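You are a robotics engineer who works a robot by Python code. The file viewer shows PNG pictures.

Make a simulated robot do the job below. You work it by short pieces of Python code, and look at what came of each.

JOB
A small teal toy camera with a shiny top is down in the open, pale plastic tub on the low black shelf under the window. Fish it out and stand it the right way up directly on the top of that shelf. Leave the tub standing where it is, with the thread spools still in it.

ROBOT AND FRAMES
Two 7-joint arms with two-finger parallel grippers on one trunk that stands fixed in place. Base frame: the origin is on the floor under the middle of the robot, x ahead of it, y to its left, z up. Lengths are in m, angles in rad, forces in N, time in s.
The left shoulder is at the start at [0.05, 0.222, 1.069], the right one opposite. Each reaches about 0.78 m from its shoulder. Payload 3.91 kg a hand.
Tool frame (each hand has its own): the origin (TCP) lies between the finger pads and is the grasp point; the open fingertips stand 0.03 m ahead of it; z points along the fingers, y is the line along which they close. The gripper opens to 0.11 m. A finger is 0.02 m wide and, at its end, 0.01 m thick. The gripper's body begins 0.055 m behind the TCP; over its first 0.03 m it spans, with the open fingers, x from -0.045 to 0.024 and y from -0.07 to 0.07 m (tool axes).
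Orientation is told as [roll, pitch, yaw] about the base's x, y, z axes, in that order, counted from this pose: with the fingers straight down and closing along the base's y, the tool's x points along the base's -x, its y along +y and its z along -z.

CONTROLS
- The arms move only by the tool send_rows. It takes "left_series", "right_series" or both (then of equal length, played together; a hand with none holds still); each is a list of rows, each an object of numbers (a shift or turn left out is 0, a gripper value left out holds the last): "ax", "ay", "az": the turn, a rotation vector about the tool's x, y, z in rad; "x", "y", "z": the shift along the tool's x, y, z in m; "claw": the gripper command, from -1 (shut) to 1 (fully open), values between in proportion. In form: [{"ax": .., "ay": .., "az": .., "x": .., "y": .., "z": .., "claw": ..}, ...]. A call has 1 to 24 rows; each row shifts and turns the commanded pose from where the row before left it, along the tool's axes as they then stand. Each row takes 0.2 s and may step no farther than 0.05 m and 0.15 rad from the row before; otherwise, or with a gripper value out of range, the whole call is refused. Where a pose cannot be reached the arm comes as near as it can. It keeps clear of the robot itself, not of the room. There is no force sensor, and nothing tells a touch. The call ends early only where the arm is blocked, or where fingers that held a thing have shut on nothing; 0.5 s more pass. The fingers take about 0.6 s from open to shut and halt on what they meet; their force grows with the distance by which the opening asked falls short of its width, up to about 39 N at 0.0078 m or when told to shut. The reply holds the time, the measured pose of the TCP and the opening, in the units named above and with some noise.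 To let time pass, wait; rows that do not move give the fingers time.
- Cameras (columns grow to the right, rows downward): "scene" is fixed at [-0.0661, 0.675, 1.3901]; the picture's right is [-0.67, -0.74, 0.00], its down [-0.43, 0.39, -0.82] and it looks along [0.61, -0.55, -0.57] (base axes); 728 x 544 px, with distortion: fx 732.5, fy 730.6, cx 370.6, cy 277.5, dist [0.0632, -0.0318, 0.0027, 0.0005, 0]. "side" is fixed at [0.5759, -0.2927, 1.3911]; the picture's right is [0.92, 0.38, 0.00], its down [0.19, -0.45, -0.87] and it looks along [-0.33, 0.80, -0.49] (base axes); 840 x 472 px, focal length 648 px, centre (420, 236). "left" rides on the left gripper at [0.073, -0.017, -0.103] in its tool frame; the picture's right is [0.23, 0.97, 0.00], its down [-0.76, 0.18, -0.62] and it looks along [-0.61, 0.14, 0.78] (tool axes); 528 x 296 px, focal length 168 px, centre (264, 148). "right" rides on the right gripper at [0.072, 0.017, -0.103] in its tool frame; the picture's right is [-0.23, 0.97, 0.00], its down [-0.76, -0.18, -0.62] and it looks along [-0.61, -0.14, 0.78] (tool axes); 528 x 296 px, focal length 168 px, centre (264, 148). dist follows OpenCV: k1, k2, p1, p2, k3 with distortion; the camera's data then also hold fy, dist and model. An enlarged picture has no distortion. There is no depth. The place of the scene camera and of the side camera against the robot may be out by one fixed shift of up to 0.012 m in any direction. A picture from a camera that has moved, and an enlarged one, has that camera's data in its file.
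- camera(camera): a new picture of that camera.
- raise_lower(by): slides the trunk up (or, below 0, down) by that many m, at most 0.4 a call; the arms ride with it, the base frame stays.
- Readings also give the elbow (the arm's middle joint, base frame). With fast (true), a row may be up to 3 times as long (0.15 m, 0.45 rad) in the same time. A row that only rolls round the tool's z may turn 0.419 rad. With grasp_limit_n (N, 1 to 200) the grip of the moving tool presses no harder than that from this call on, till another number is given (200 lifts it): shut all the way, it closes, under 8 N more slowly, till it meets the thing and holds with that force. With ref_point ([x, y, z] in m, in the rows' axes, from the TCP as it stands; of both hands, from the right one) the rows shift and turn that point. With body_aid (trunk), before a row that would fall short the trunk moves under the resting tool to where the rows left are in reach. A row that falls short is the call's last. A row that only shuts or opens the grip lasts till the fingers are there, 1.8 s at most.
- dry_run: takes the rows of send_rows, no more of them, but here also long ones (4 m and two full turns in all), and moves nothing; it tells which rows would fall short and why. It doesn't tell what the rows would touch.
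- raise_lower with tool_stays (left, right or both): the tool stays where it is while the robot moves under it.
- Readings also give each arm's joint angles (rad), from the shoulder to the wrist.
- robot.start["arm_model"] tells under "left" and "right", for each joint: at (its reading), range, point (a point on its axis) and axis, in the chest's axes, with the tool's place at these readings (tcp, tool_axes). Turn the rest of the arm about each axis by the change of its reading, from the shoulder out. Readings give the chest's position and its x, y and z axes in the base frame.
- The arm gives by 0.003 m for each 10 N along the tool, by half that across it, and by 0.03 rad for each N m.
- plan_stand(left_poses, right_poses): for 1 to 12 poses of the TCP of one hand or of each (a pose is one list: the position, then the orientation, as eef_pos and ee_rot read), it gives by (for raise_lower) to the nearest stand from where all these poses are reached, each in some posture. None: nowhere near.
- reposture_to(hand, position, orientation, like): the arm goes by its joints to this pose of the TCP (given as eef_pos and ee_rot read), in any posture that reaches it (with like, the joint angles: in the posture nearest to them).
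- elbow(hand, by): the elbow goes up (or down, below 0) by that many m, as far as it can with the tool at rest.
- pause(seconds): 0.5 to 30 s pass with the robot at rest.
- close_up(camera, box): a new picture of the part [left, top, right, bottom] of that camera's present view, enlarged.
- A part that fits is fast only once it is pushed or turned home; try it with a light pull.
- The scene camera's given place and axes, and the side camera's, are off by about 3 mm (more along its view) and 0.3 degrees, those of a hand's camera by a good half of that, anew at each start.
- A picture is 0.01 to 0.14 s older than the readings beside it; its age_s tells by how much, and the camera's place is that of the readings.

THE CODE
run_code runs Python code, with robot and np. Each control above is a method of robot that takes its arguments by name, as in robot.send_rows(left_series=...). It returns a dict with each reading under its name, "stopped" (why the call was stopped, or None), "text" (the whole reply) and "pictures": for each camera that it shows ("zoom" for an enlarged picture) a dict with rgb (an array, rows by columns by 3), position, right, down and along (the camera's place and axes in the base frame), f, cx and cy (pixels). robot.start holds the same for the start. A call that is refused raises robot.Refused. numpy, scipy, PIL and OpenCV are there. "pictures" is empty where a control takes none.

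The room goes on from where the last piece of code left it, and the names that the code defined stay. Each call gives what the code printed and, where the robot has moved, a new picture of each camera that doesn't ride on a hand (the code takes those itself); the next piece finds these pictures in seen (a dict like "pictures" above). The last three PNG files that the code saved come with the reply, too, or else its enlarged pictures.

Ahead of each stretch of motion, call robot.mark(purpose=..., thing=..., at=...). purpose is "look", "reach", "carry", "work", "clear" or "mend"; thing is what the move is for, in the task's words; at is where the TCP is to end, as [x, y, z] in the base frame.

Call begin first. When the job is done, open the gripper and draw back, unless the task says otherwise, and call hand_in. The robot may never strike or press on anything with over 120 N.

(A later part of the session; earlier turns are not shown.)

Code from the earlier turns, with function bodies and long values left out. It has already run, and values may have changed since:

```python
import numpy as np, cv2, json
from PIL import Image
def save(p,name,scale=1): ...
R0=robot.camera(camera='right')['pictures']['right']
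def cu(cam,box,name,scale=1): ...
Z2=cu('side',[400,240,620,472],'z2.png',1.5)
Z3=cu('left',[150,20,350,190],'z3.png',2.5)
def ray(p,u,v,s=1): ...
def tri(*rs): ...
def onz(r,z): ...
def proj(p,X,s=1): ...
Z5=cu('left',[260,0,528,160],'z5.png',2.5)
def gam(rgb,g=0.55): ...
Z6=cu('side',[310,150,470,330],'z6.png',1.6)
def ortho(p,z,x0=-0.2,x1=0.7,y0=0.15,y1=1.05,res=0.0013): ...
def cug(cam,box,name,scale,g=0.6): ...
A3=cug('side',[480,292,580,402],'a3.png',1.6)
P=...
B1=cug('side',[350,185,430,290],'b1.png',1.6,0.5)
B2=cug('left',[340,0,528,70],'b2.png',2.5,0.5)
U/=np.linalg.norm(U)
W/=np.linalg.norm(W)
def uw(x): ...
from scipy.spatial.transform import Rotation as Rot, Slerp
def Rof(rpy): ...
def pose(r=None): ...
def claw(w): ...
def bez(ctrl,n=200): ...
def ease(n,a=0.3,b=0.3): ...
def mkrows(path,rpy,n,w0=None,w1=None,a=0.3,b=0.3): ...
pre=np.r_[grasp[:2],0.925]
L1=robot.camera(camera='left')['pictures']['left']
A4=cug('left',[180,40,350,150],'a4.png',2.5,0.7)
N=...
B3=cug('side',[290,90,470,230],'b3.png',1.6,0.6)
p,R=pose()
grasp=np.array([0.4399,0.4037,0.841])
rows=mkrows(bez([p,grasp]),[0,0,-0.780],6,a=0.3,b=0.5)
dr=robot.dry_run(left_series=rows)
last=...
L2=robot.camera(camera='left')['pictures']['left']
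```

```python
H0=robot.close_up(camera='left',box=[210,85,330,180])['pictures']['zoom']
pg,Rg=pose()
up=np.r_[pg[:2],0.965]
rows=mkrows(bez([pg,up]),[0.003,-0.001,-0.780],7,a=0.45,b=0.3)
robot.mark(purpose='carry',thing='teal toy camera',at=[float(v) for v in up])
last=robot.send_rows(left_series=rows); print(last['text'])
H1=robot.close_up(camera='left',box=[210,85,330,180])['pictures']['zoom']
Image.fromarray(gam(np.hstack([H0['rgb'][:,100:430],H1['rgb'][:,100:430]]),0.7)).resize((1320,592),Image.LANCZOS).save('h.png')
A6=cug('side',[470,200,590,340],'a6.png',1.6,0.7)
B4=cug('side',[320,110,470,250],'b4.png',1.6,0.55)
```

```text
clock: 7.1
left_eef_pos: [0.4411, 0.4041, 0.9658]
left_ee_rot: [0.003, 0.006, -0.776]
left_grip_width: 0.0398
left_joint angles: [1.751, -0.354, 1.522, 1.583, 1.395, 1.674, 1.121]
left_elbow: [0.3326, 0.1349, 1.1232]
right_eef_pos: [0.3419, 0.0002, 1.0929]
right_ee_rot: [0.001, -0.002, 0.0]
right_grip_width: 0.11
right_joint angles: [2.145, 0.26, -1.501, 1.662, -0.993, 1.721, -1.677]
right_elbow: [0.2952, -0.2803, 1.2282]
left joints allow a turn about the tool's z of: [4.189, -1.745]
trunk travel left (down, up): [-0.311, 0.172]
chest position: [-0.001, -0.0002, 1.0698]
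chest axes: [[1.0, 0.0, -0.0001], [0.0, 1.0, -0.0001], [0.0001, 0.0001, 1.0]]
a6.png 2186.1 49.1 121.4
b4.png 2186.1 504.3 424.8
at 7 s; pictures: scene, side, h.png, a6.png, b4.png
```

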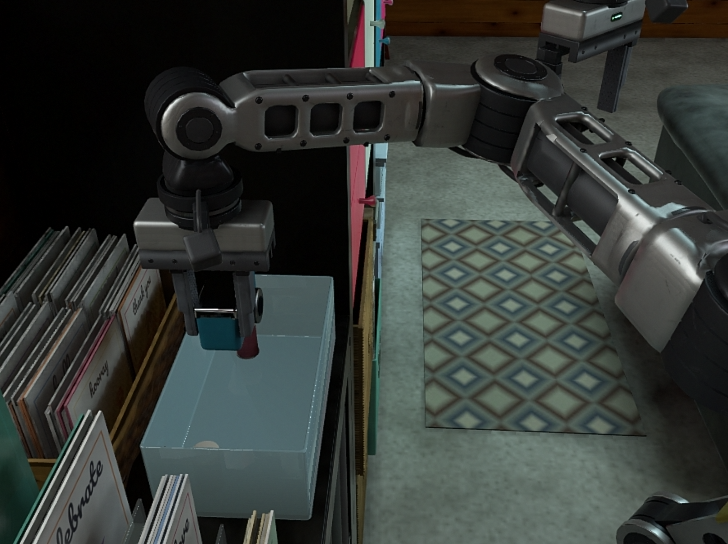

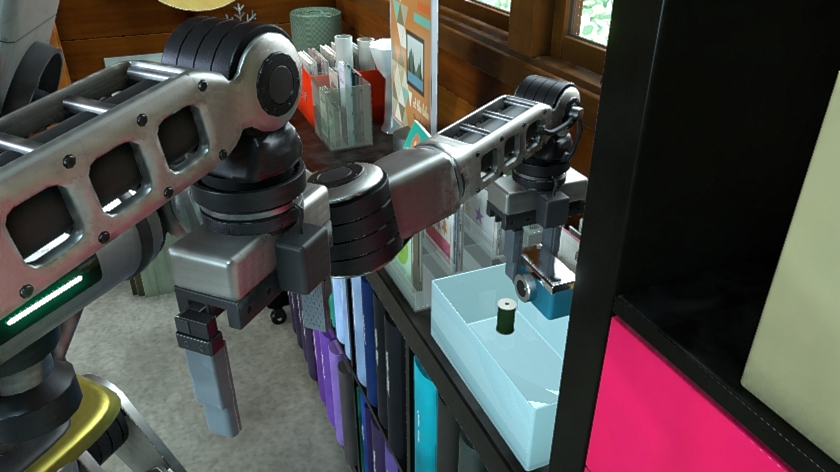

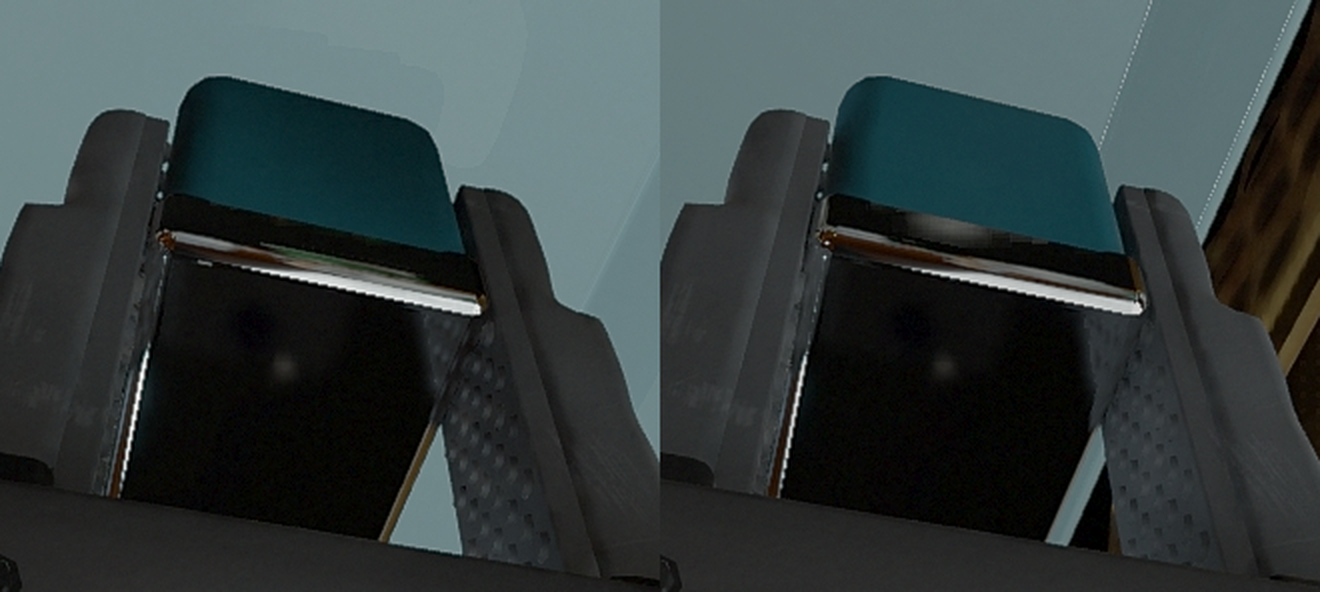

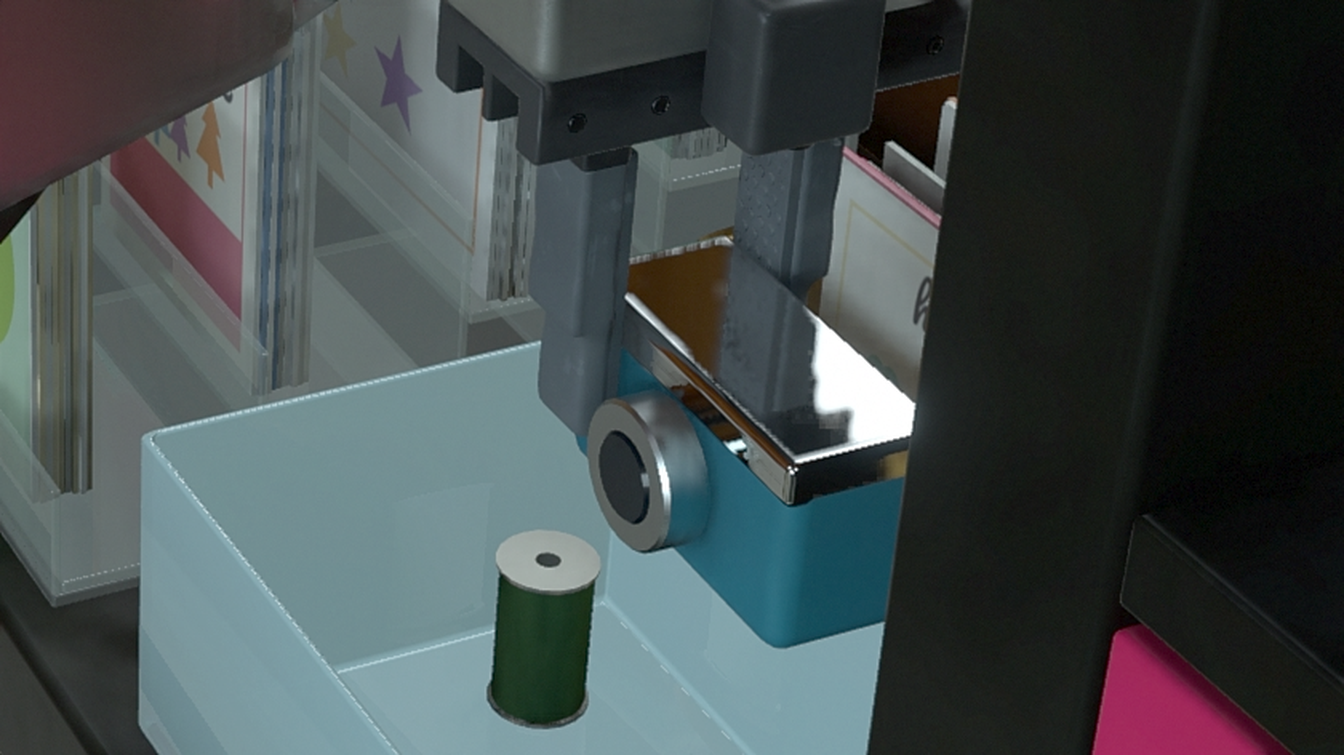

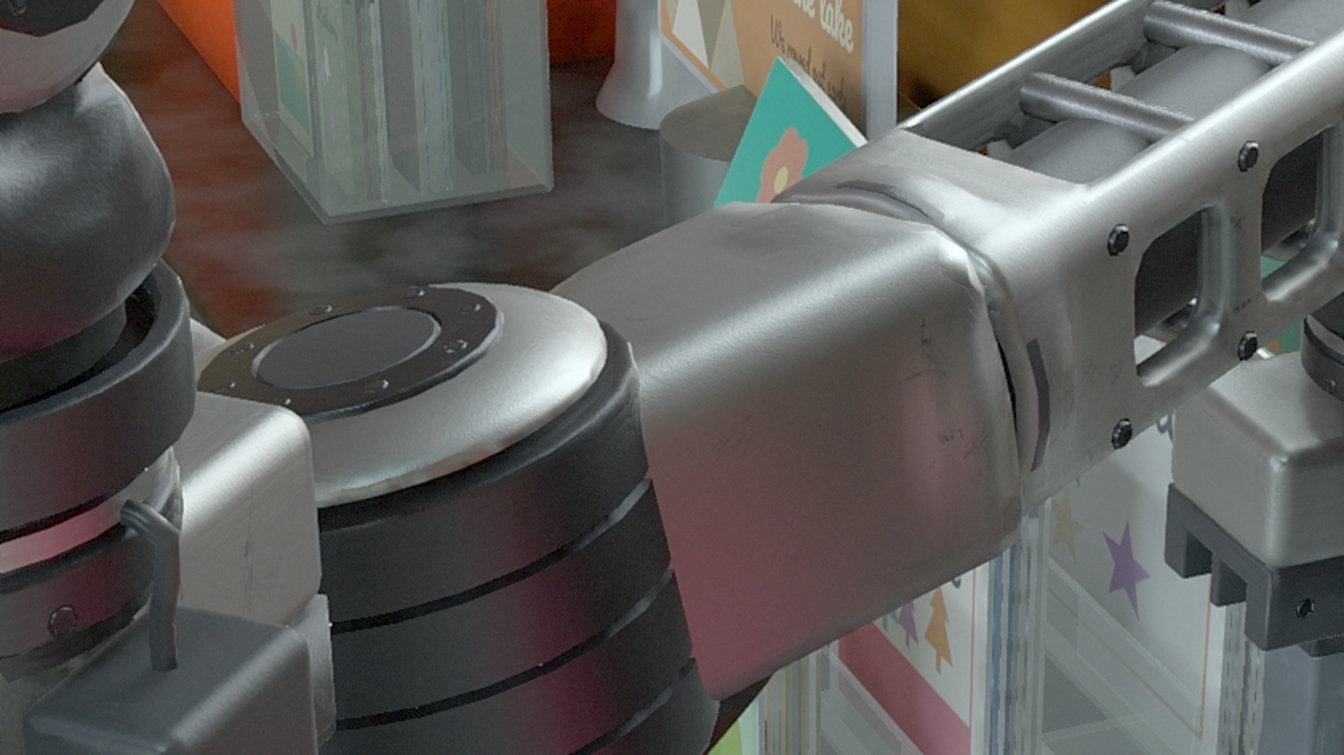

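```python
def xyz(u,w,z): return u*U+w*W+np.array([0,0,z])
p,R=pose(); print(uw(p))
over=xyz(0.387,0.565,1.015)
path=bez([p,xyz(-0.03,0.59,1.07),xyz(0.04,0.565,1.075),xyz(0.30,0.555,1.07),xyz(0.387,0.562,1.085),over],400)
print(np.array([uw(q) for q in path[::30]]))
rows=mkrows(path,[0.003,-0.001,-0.765],17,a=0.25,b=0.35)
print(max(np.linalg.norm([r['x'],r['y'],r['z']]) for r in rows))
dr=robot.dry_run(left_series=rows); print(dr['text'])
if 'every row is in reach' in dr['text']:
    robot.mark(purpose='carry',thing='teal toy camera',at=[float(v) for v in over])
    last=robot.send_rows(left_series=rows); print(last['text'])
L3=robot.camera(camera='left')['pictures']['left']
Image.fromarray(gam(L3['rgb'],0.6)).resize((1320,740),Image.LANCZOS).save('l3.png')
B5=cug('side',[320,130,470,310],'b5.png',1.6,0.55)
print(uw(last['left_elbow']),uw(last['left_eef_pos']))
```

```text
[-0.0418  0.5968  0.9658]
[[-0.0418  0.5968  0.9658]
 [-0.0336  0.5933  0.9997]
 [-0.0165  0.5886  1.0246]
 [ 0.0104  0.5833  1.0423]
 [ 0.0465  0.5779  1.0544]
 [ 0.0903  0.5729  1.0624]
 [ 0.1394  0.5686  1.0672]
 [ 0.1909  0.5653  1.0695]
 [ 0.2416  0.563   1.0697]
 [ 0.2882  0.5618  1.0677]
 [ 0.3279  0.5616  1.0631]
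 [ 0.3584  0.5622  1.0549]
 [ 0.3781  0.5633  1.042 ]
 [ 0.3865  0.5646  1.0225]]
0.03800554886622378
every row is in reach
clock: 10.8
left_eef_pos: [0.1073, 0.6763, 1.0139]
left_ee_rot: [-0.004, -0.001, -0.765]
left_grip_width: 0.0398
left_joint angles: [2.208, 0.635, 1.316, 1.381, 1.047, 1.525, 0.307]
left_elbow: [0.229, 0.4138, 1.2093]
right_eef_pos: [0.3419, 0.0002, 1.093]
right_ee_rot: [0.001, -0.002, 0.0]
right_grip_width: 0.11
right_joint angles: [2.147, 0.26, -1.499, 1.658, -0.991, 1.723, -1.677]
right_elbow: [0.2977, -0.2786, 1.2258]
left joints allow a turn about the tool's z of: [3.84, -2.793]
trunk travel left (down, up): [-0.311, 0.172]
chest position: [0.0016, -0.0009, 1.0675]
chest axes: [[1.0, 0.0, 0.0], [0.0, 1.0, -0.0002], [0.0, 0.0002, 1.0]]
b5.png 1700.3 485.6 278.0
[0.1187 0.4578 1.2093] [0.3877 0.5644 1.0139]
at 11 s; pictures: scene, side, l3.png, b5.png
```

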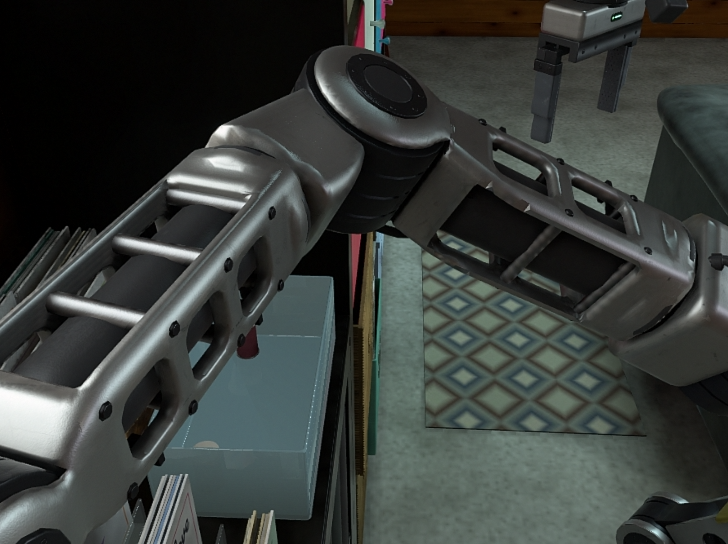

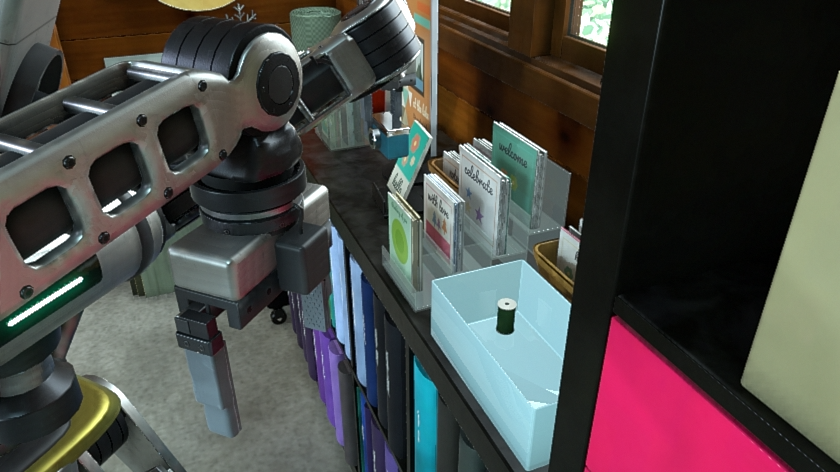

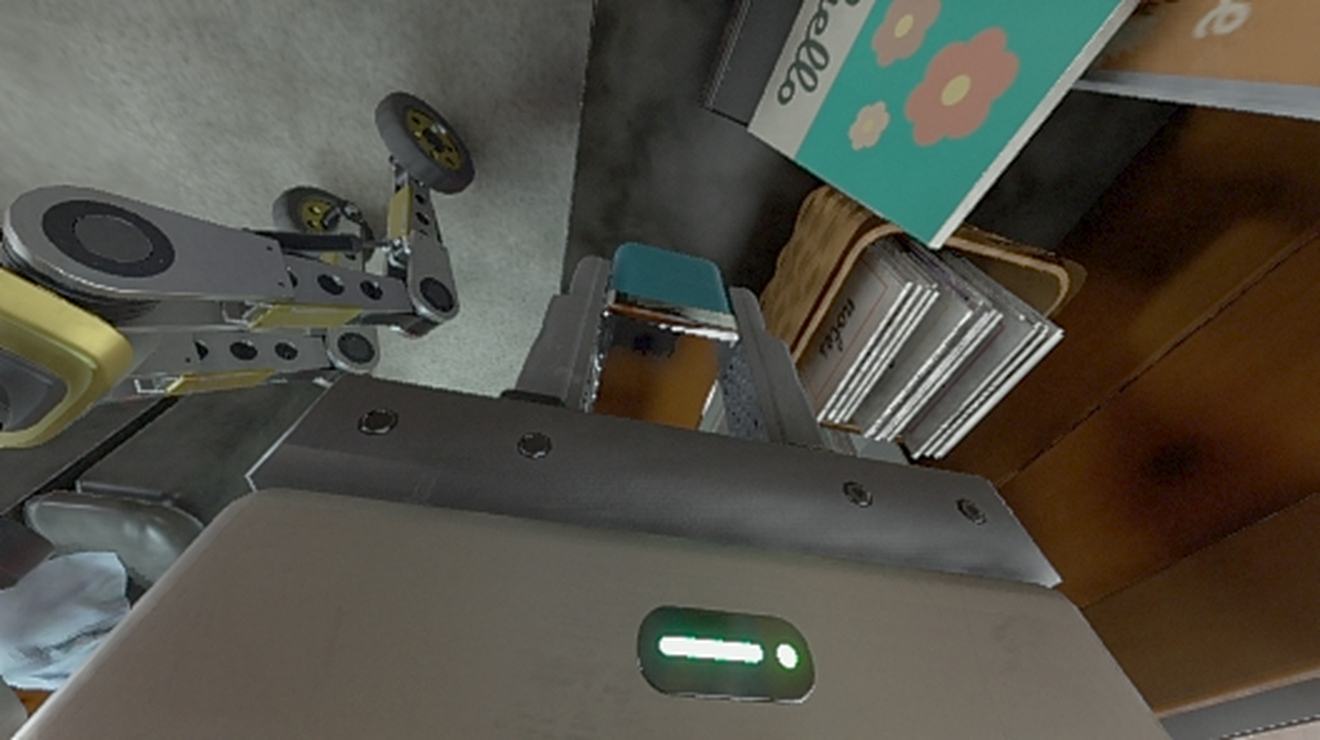

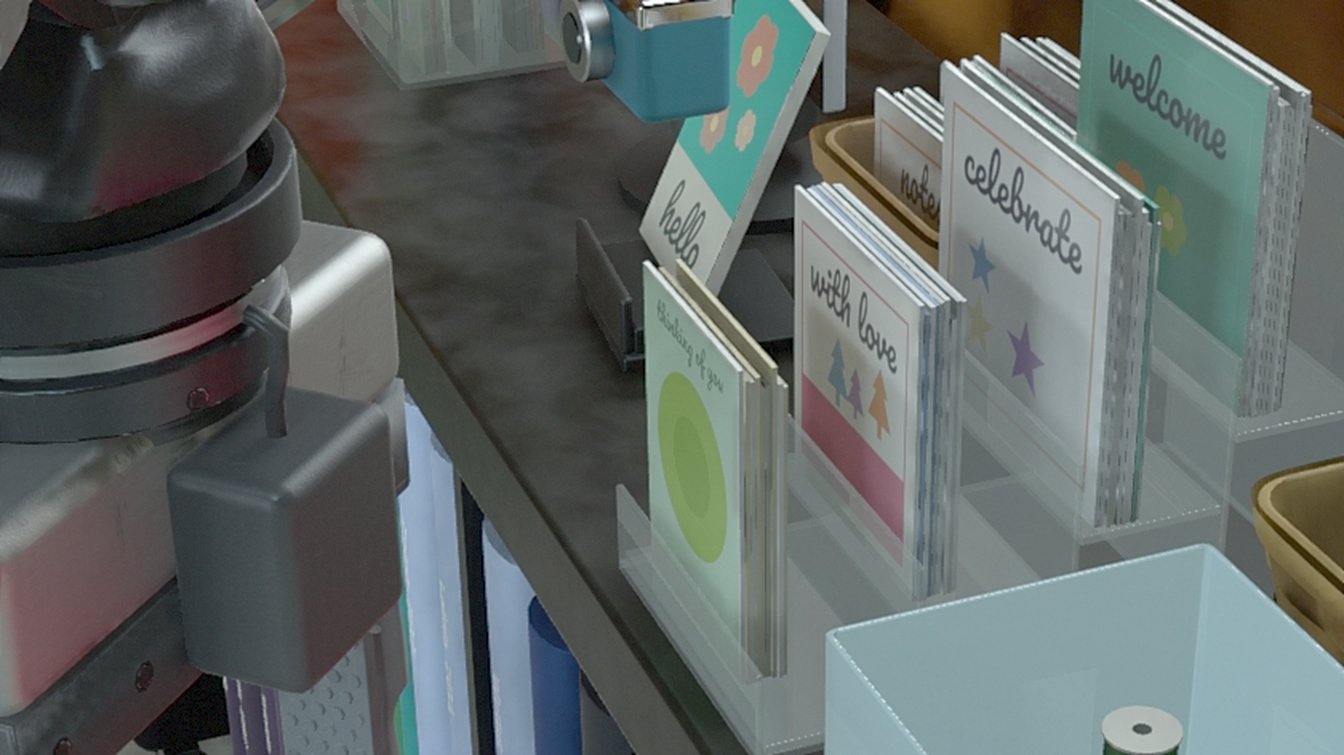

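```python
from scipy.optimize import least_squares
# side-camera correction from points known through the hand cameras
pu,Ru=np.array([0.4411,0.4041,0.9658]),Rof([0.003,0.006,-0.776])
p3,R3=pose()
def held(X,p,R): return p+R@(Rg.T@(np.array(X)-pg))
FR=[0.483,0.335,0.8434];NL=[0.4468,0.4255,0.8441];NR=[0.419,0.3982,0.8442]
obs=[(A3,NR,(506,249)),(A3,NL,(672,204)),(A3,FR,(744,528)),(A3,[0.4039,0.4619,0.8392],(514,81)),(A6,held(FR,pu,Ru),(791,467)),(A6,held(NL,pu,Ru),(728,238))]
def fix(c,x):
    c=dict(c); Rr=Rot.from_rotvec(x[3:]).as_matrix(); c['position']=np.array(c['position'])+x[:3]
    for k in('right','down','along'): c[k]=Rr@np.array(c[k])
    return c
def res(x):
    r=[(proj(fix(c,x),X,1.6)[0]-uv)/1.6/c['f']/0.0006 for c,X,uv in obs]
    return np.r_[np.concatenate(r),x[:3]/0.008,x[3:]/0.004]
sol=least_squares(res,np.zeros(6)); xs=sol.x; print(xs.round(4),sol.fun.round(1))
F=lambda c:fix(c,xs)
def show(n,*rs): t=tri(*rs); print(n,uw(t[0]),t[1])
show('hello top near',ray(F(B3),940,256,1.6),ray(L3,930,246,2.5))
show('flower big',ray(F(B3),862,287,1.6),ray(L3,957,90,2.5))
show('flower small',ray(F(B3),846,383,1.6),ray(L3,868,126,2.5))
show('easel lip top',ray(F(B1),628,122,1.6),ray(L3,708,105,2.5))
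show('stand NF',ray(F(Z6),781,680,1.6),ray(Z5,124,160,2.5))
show('card2 far',ray(F(B5),797,186,1.6),ray(B2,545,252,2.5))
show('card3 far',ray(F(B5),943,62,1.6),ray(B2,748,692,2.5))
show('tier2 lip far',ray(F(B1),908,315,1.6),ray(B2,278,128,2.5))
for z in (0.788,0.792):
    print(z,'easel NF',uw(onz(ray(F(B1),626,241,1.6),z)),'stand FF',uw(onz(ray(F(B1),620,585,1.6),z)),'edge L',uw(onz(ray(L3,595,5,2.5),z)),uw(onz(ray(L3,563,280,2.5),z)),'edge side',uw(onz(ray(F(B1),400,370,1.6),z)))
# toy height from the side view
for h in (0.048,0.05,0.052,0.054,0.056): print(h,proj(F(A3),np.array(FR)+[-0.003,0,-h],1.6))
# tub corner foot
t=tri(ray(F(Z2),394,123,1.5),ray(Z3,631,147,2.5)); print(t)
B6=cug('side',[405,265,470,330],'b6.png',1.6,0.55)
```

```text
[ 0.0063 -0.0107 -0.0044  0.0039 -0.003   0.0003] [-1.  -0.7  0.8  0.   0.6  0.6  0.9 -0.6  0.5  0.9 -1.8 -0.4  0.8 -1.3
 -0.5  1.  -0.8  0.1]
hello top near [0.4186 0.6688 0.9508] [0.0011, 0.0011]
flower big [0.4692 0.6613 0.9224] [0.0013, 0.0013]
flower small [0.4492 0.6465 0.8948] [0.0014, 0.0014]
easel lip top [0.4347 0.5801 0.8249] [0.0015, 0.0015]
stand NF [0.123  0.5111 0.7884] [0.0002, 0.0002]
card2 far [0.26   0.5863 0.9533] [0.0001, 0.0001]
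card3 far [0.2564 0.6467 0.9969] [0.0001, 0.0001]
tier2 lip far [0.277  0.5866 0.8419] [0.0041, 0.0041]
0.788 easel NF [0.4362 0.5776 0.788 ] stand FF [0.27  0.512 0.788] edge L [0.4646 0.5057 0.788 ] [0.2807 0.5016 0.788 ] edge side [0.3921 0.4973 0.788 ]
0.792 easel NF [0.429 0.575 0.792] stand FF [0.2639 0.5097 0.792 ] edge L [0.4645 0.5062 0.792 ] [0.2829 0.5023 0.792 ] edge side [0.3852 0.4951 0.792 ]
0.048 [[705.53370585 722.21314988]]
0.05 [[704.56773638 730.17368623]]
0.052 [[703.60401892 738.11566384]]
0.054 [[702.6425456  746.03914753]]
0.056 [[701.68330859 753.94420182]]
(array([0.2956, 0.4211, 0.8755]), [0.0066, 0.0066])
b6.png 4708.4 292.9 -210.6
at 11 s; pictures: b6.png
```

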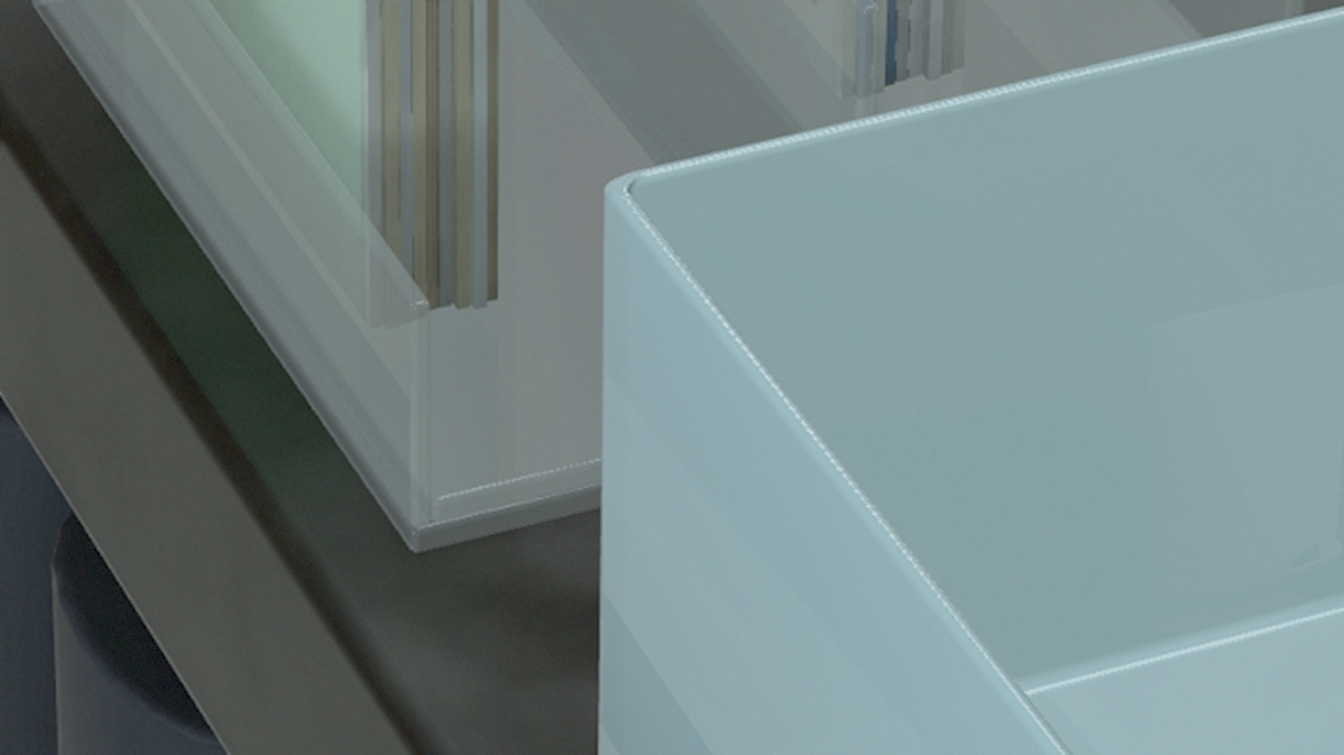

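```python
p,R=pose()
place=xyz(0.387,0.567,0.8382)
rows=mkrows(bez([p,place]),[0.002,0.001,-0.765],13,a=0.2,b=0.75)
print([round(r['z'],4) for r in rows])
dr=robot.dry_run(left_series=rows); print(dr['text'])
if 'every row is in reach' in dr['text']:
    robot.mark(purpose='carry',thing='teal toy camera',at=[float(v) for v in place])
    last=robot.send_rows(left_series=rows); print(last['text'])
L4=robot.camera(camera='left')['pictures']['left']
Image.fromarray(gam(L4['rgb'],0.6)).resize((1320,740),Image.LANCZOS).save('l4.png')
H2=robot.close_up(camera='left',box=[210,85,330,180])['pictures']['zoom']
Image.fromarray(gam(np.hstack([H1['rgb'][:,100:430],H2['rgb'][:,100:430]]),0.7)).resize((1320,592),Image.LANCZOS).save('h.png')
B7=cug('side',[350,185,430,270],'b7.png',1.6,0.55)
```

```text
[0.0061, 0.016, 0.0204, 0.0206, 0.0202, 0.0193, 0.0179, 0.016, 0.0137, 0.011, 0.0081, 0.0049, 0.0016]
every row is in reach
clock: 13.6
left_eef_pos: [0.11, 0.6759, 0.8391]
left_ee_rot: [0.004, 0.0, -0.764]
left_grip_width: 0.0398
left_joint angles: [1.974, 0.768, 1.77, 1.48, 1.21, 1.134, 0.239]
left_elbow: [0.2363, 0.4437, 1.1444]
right_eef_pos: [0.3418, -0.0002, 1.0931]
right_ee_rot: [0.003, -0.002, 0.0]
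right_grip_width: 0.11
right_joint angles: [2.147, 0.26, -1.499, 1.658, -0.991, 1.723, -1.677]
right_elbow: [0.2994, -0.2788, 1.2297]
left joints allow a turn about the tool's z of: [3.84, -2.793]
trunk travel left (down, up): [-0.311, 0.172]
chest position: [0.0015, -0.0013, 1.0676]
chest axes: [[1.0, 0.0, 0.0002], [0.0, 1.0, 0.0004], [-0.0002, -0.0004, 1.0]]
b7.png 3600.6 586.6 283.2
at 14 s; pictures: scene, side, l4.png, h.png, b7.png
```

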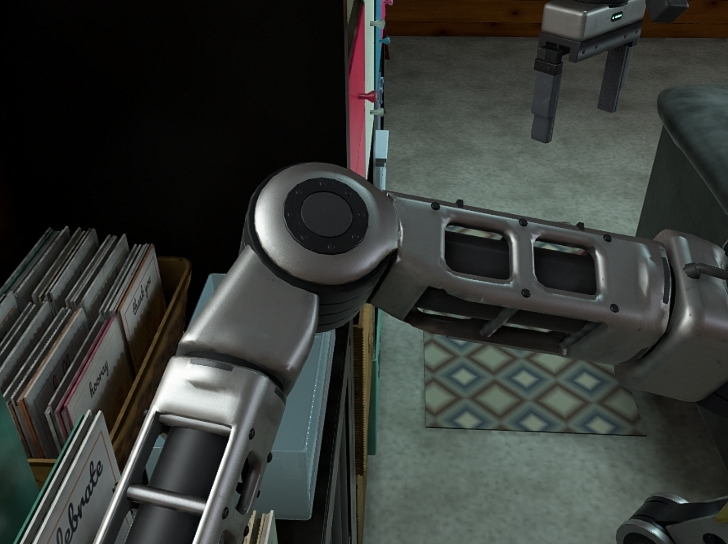

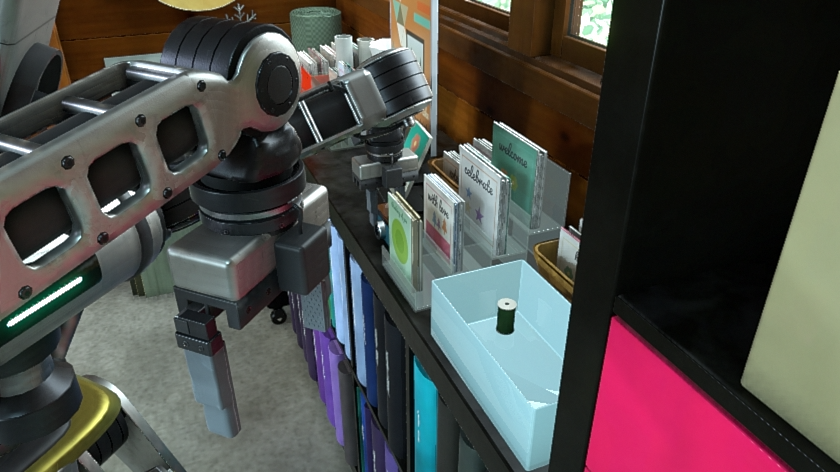

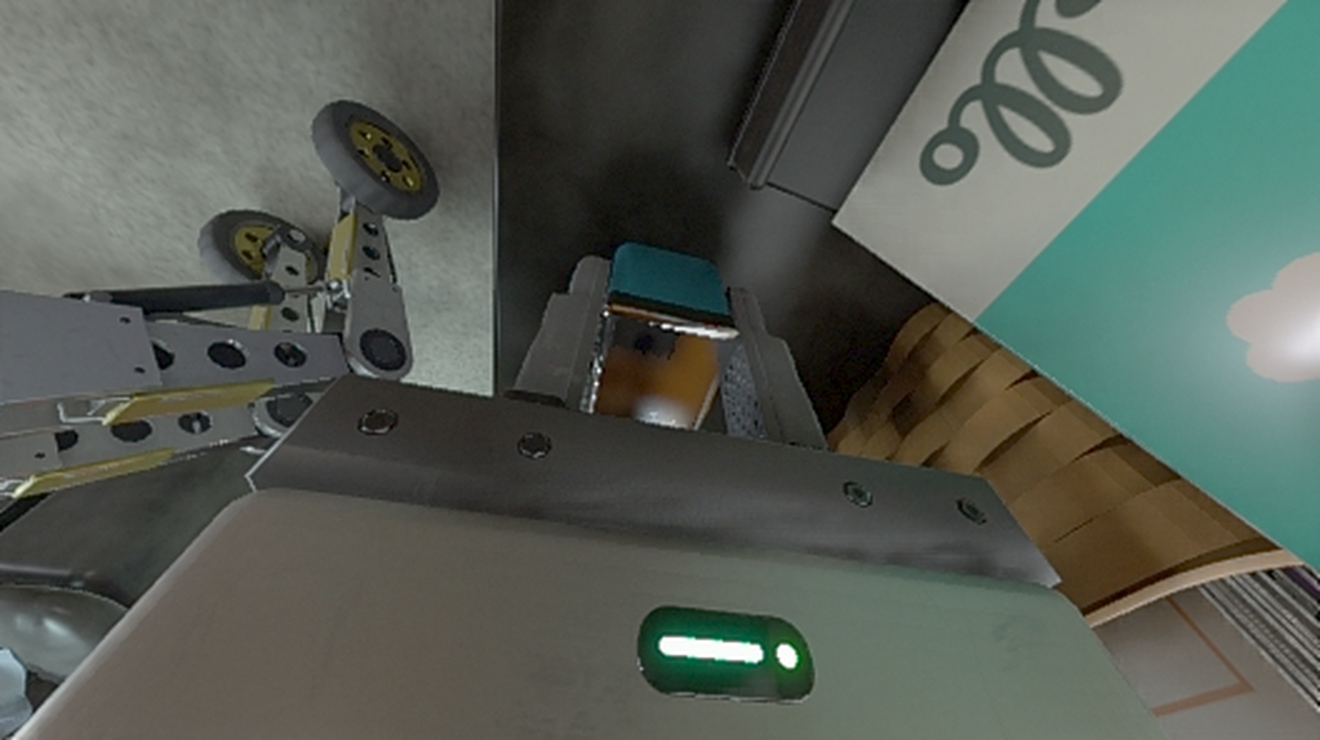

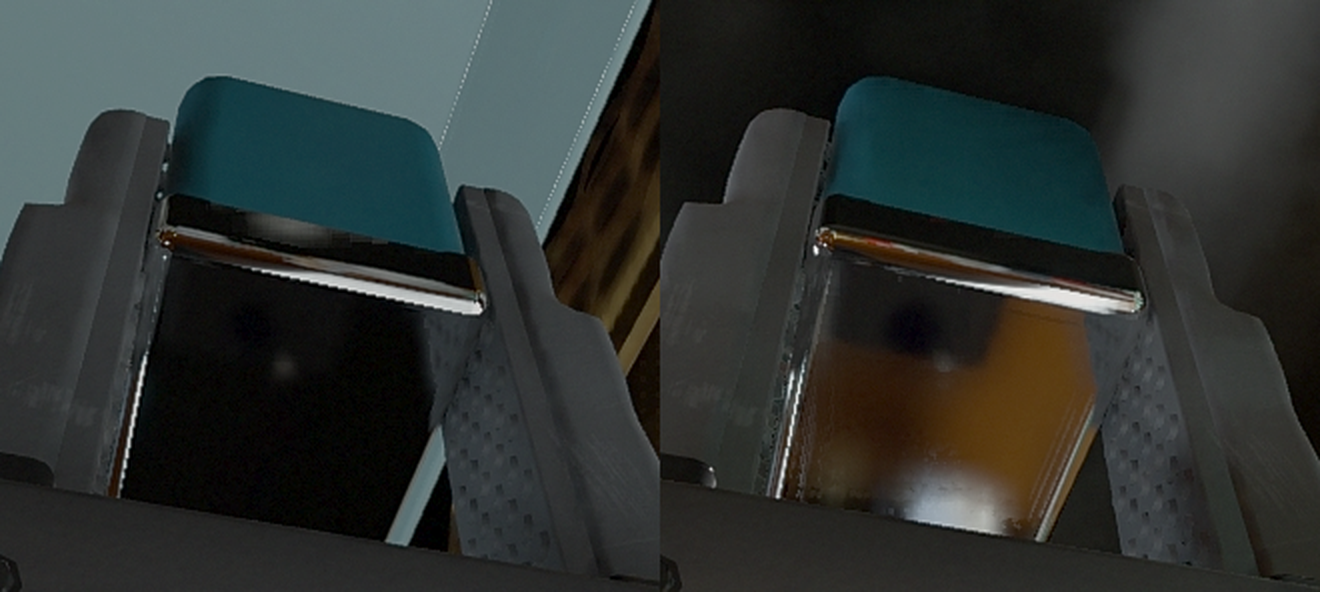

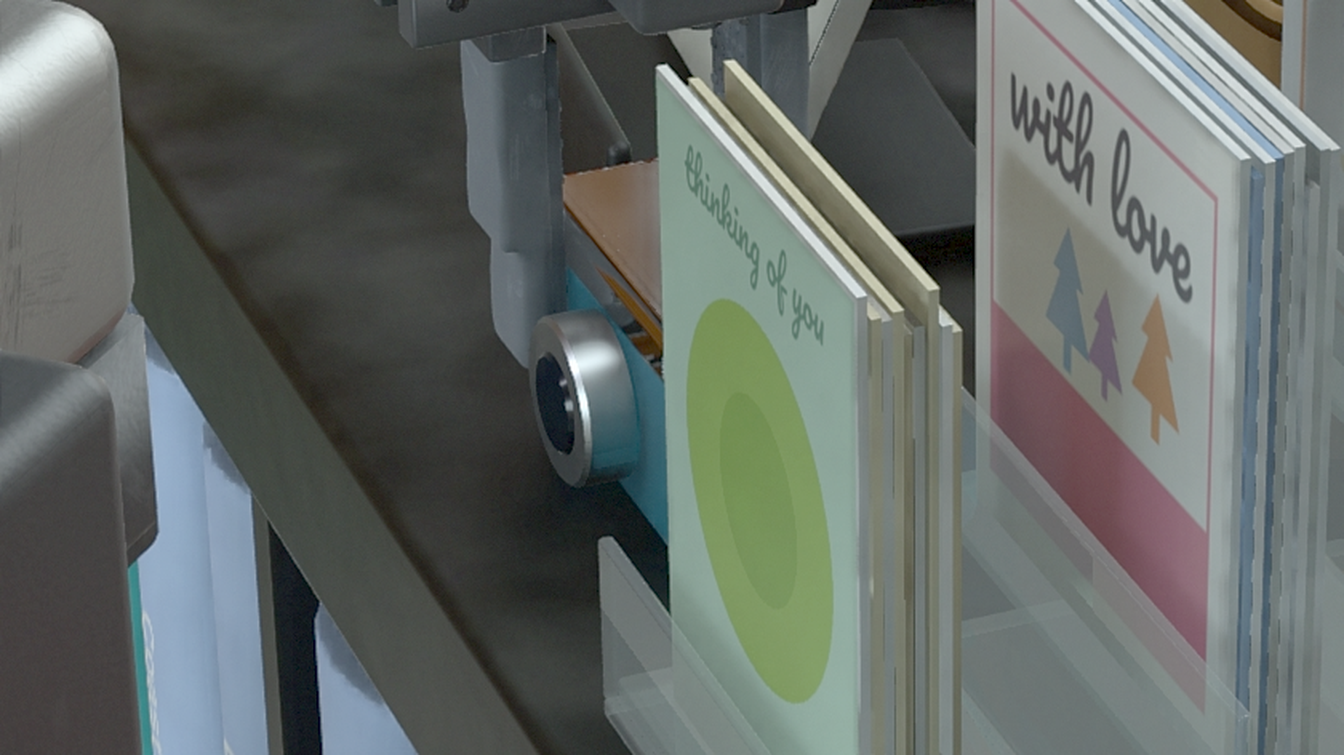

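```python
for z in (0.782,0.786,0.79,0.794):
    a,b=uw(onz(ray(L3,595,5,2.5),z)),uw(onz(ray(L3,563,280,2.5),z))
    c,d=uw(onz(ray(L4,494.5,5,2.5),z)),uw(onz(ray(L4,493,380,2.5),z))
    e,f=uw(onz(ray(F(B7),135,135,1.6),z)),uw(onz(ray(F(B7),540,750,1.6),z))
    g=lambda a,b: round(float(np.interp(0.38,[b[0],a[0]],[b[1],a[1]])),4)
    print(z,g(a,b),g(c,d),g(e,f))
show('easel foot',ray(F(B1),626,241,1.6),ray(L4,729,167,2.5))
show('easel lip',ray(F(B1),628,122,1.6),ray(L4,757,186,2.5),ray(L3,708,105,2.5))
show('stand NF',ray(F(B6),416,552,1.6),ray(Z5,124,160,2.5))
print('tub wall', np.linalg.norm(onz(ray(F(B6),1000,85,1.6),0.88)-onz(ray(F(B6),1007,96,1.6),0.88)))
p,R=pose()
for h in (0.048,0.05,0.052,0.054):
    print(h,proj(F(B7),[held(np.array(NR)+[0.001,0.001,-h],p,R),held(np.array(FR)+[0.001,0.001,-h],p,R)],1.6).round(0).tolist(), held(np.array(NR)-[0,0,h],p,R).round(4))
```

```text
0.782 0.5031 0.5014 0.5021
0.786 0.5036 0.5026 0.5002
0.79 0.5041 0.5038 0.4981
0.794 0.5046 0.5049 0.4962
easel foot [0.4309 0.5784 0.7912] [0.0027, 0.0027]
easel lip [0.4344 0.581  0.8255] [0.0025, 0.002, 0.0005]
stand NF [0.1231 0.5108 0.7876] [0.0007, 0.0007]
tub wall 0.002701851217221274
0.048 [[556.0, 376.0], [711.0, 575.0]] [0.089  0.6706 0.7937]
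0.05 [[557.0, 384.0], [711.0, 584.0]] [0.0889 0.6706 0.7917]
0.052 [[557.0, 393.0], [711.0, 592.0]] [0.0889 0.6706 0.7897]
0.054 [[557.0, 401.0], [711.0, 601.0]] [0.0889 0.6706 0.7877]
at 14 s; pictures: none, as the robot has not moved
```

```python
p,R=pose()
end=xyz(0.387,0.54,1.04)
rows=[{'claw':claw(0.052),'z':0.0005},{'claw':claw(0.072)}]+mkrows(bez([p,np.r_[p[:2],0.97],np.r_[p[:2],1.0],end]),[0,0,-0.765],9,a=0.4,b=0.35)
robot.mark(purpose='clear',thing='teal toy camera',at=[float(v) for v in end])
last=robot.send_rows(left_series=rows); print(last['text'])
L5=robot.camera(camera='left')['pictures']['left']
Image.fromarray(gam(L5['rgb'],0.6)).resize((1320,740),Image.LANCZOS).save('l5.png')
A8=cug('left',[190,20,350,150],'a8.png',2.5,0.6)
B8=cug('side',[350,185,430,270],'b8.png',1.6,0.55)
```

```text
clock: 16.7
left_eef_pos: [0.0907, 0.656, 1.0375]
left_ee_rot: [0.004, 0.0, -0.766]
left_grip_width: 0.0715
left_joint angles: [2.26, 0.59, 1.243, 1.45, 1.009, 1.55, 0.246]
left_elbow: [0.2307, 0.401, 1.2244]
right_eef_pos: [0.342, 0.0001, 1.0929]
right_ee_rot: [0.001, -0.002, 0.0]
right_grip_width: 0.11
right_joint angles: [2.145, 0.26, -1.501, 1.66, -0.991, 1.723, -1.677]
right_elbow: [0.2994, -0.2788, 1.2297]
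left joints allow a turn about the tool's z of: [3.665, -2.793]
trunk travel left (down, up): [-0.311, 0.172]
chest position: [-0.0003, 0.0001, 1.0676]
chest axes: [[1.0, 0.0, -0.0001], [0.0, 1.0, 0.0], [0.0001, 0.0, 1.0]]
a8.png 382.5 250.3 291.4
b8.png 3600.6 586.6 283.2
at 17 s; pictures: scene, side, l5.png, a8.png, b8.png
```

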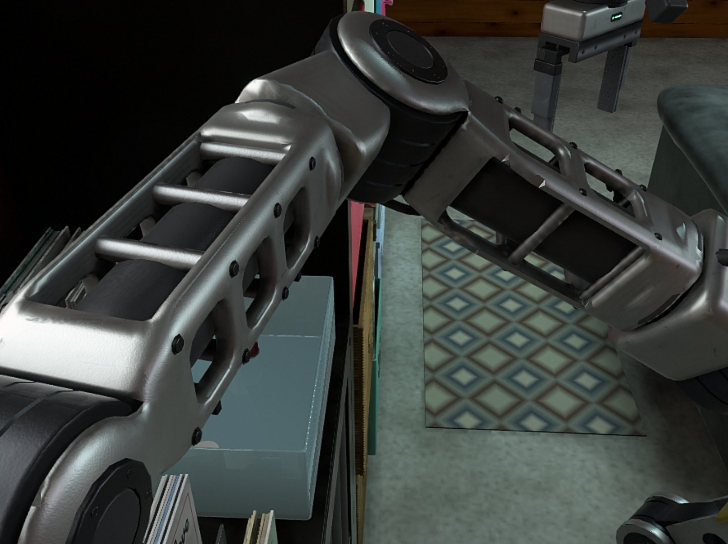

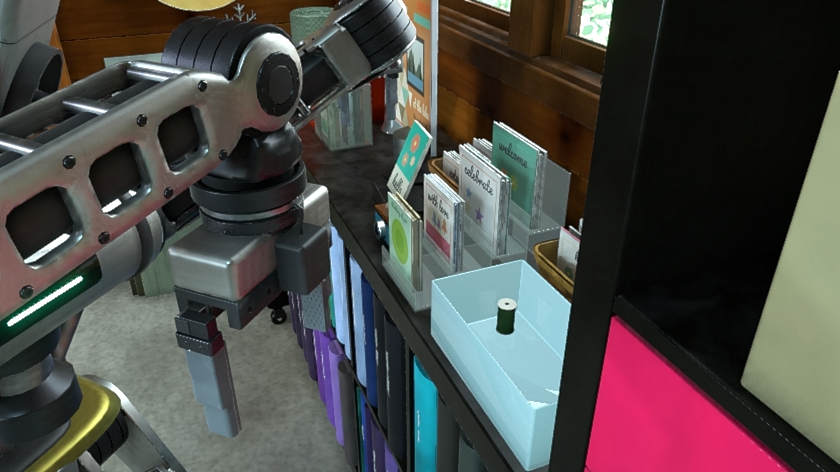

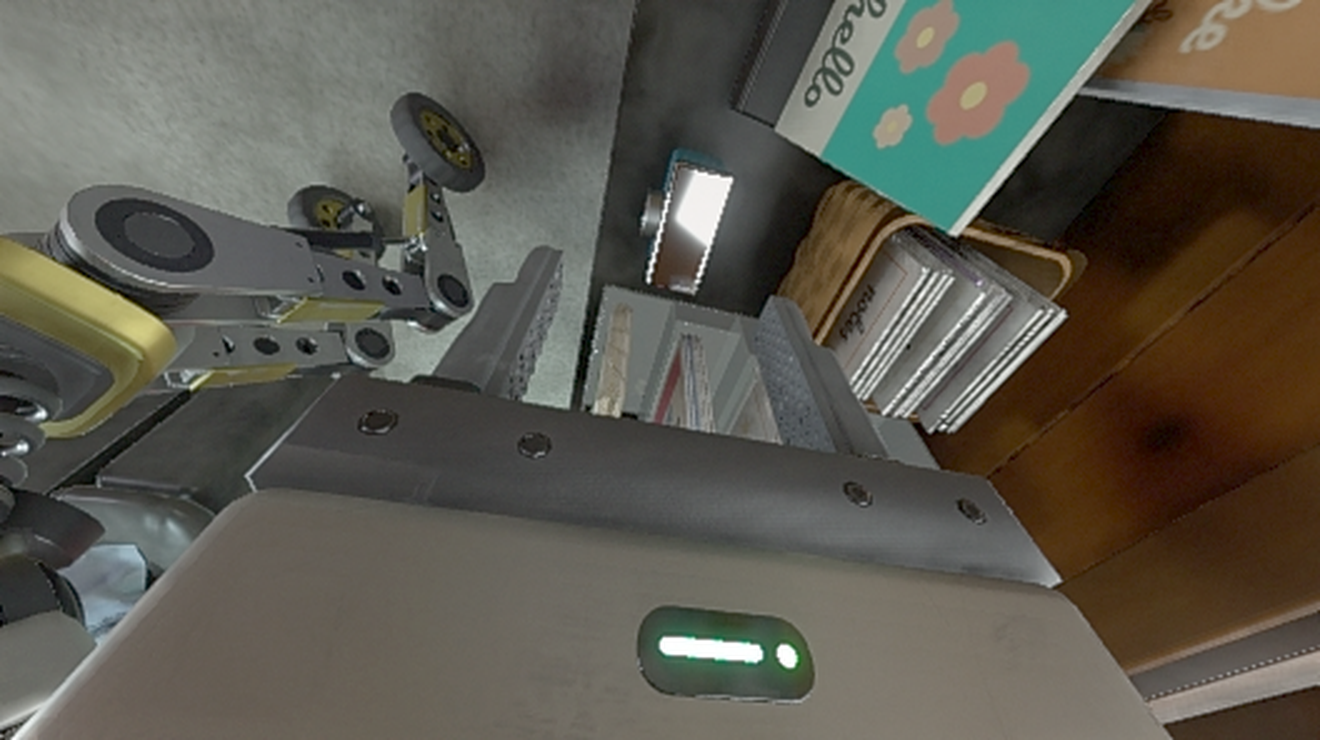

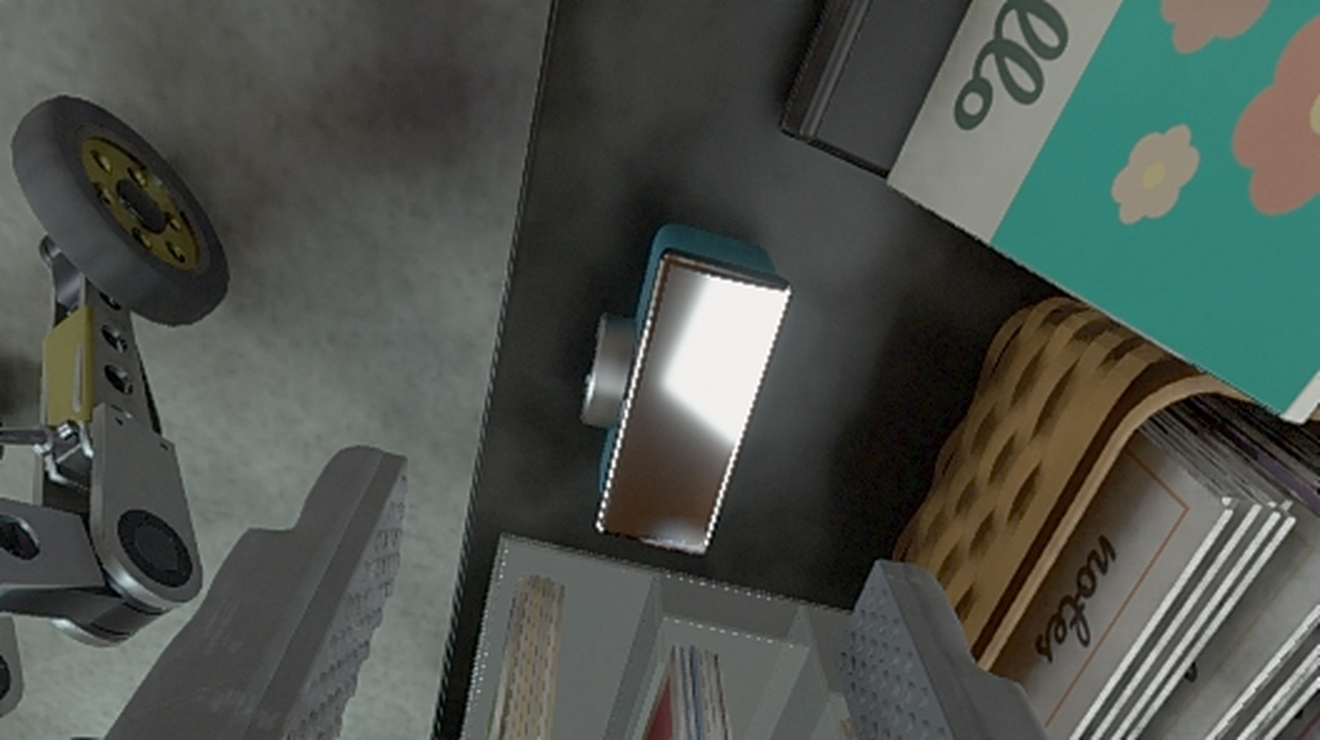

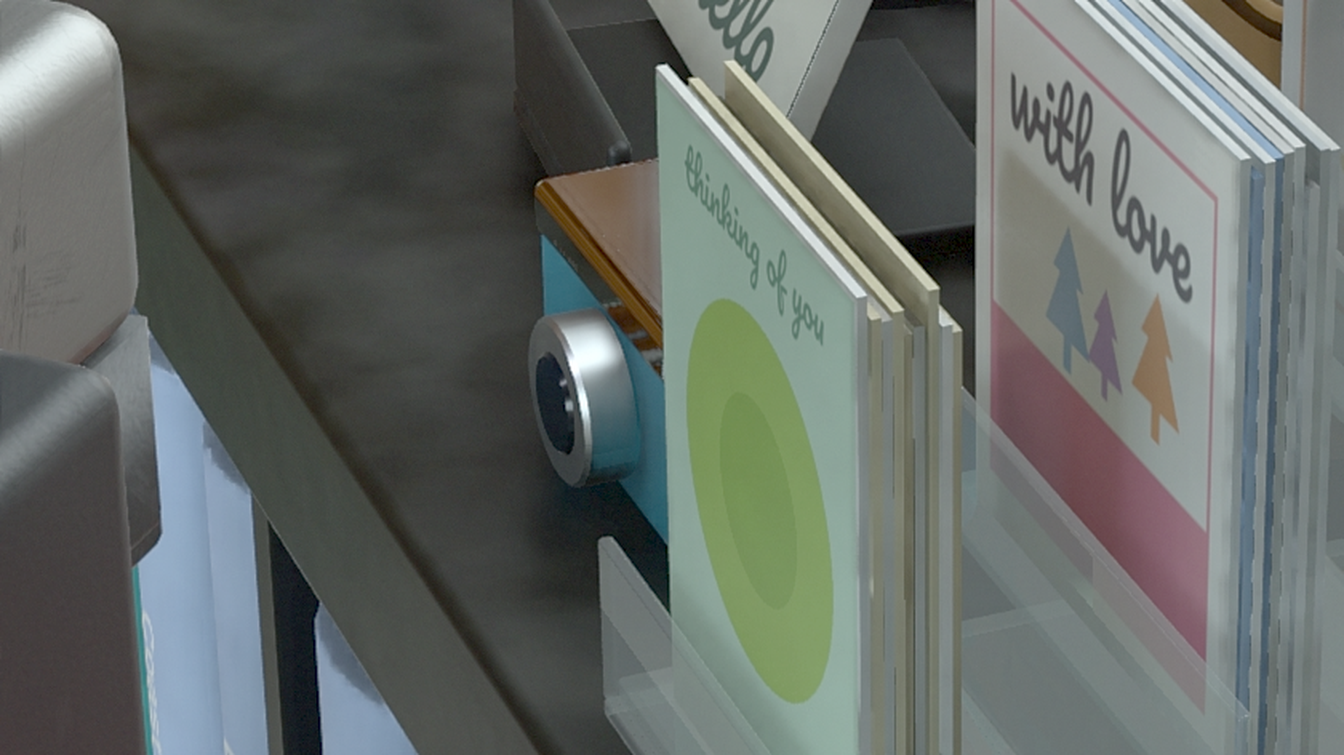

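```python
R1=robot.camera(camera='right')['pictures']['right']
Image.fromarray(np.hstack([R0['rgb'][:200,320:],R1['rgb'][:200,320:]])).resize((1248,600),Image.LANCZOS).save('cmp.png')
for uv in ((665,255),(791,288),(597,530),(706,553)): print(uw(onz(ray(A8,*uv,2.5),0.8415)))
print('stand',uw(onz(ray(A8,503,535,2.5),0.79)))
```

```text
[0.3967 0.5502 0.8415]
[0.3963 0.5885 0.8415]
[0.3073 0.5489 0.8415]
[0.3072 0.5879 0.8415]
stand [0.2709 0.5166 0.79  ]
at 17 s; pictures: cmp.png
```

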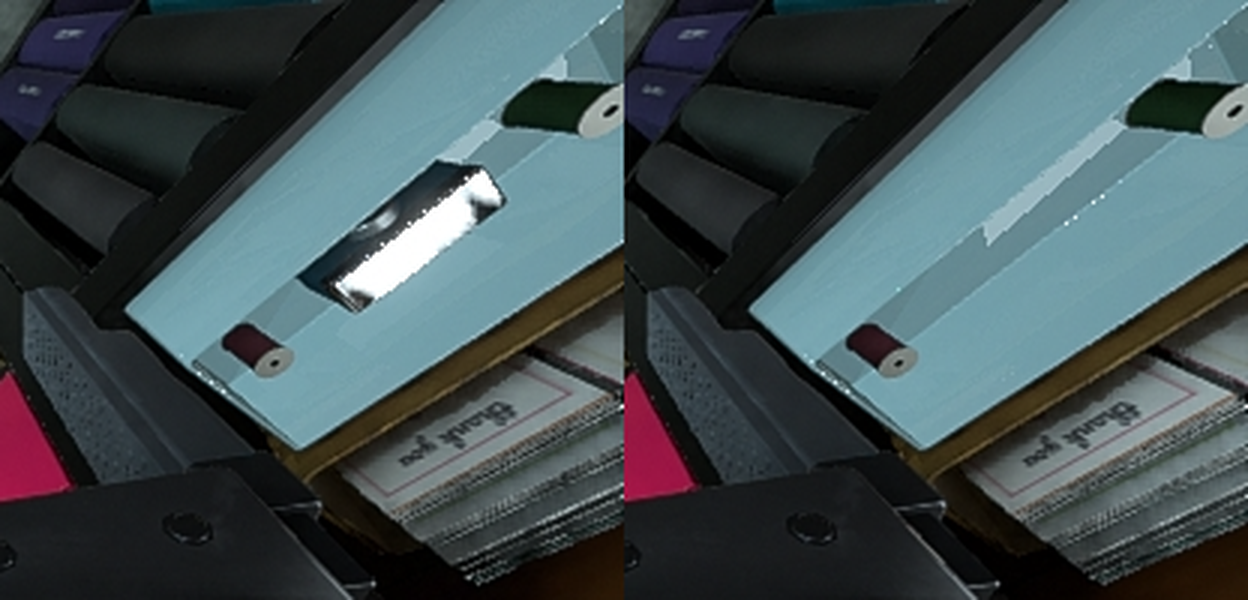

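Request:
hand_in()

```text
Handed in.
```

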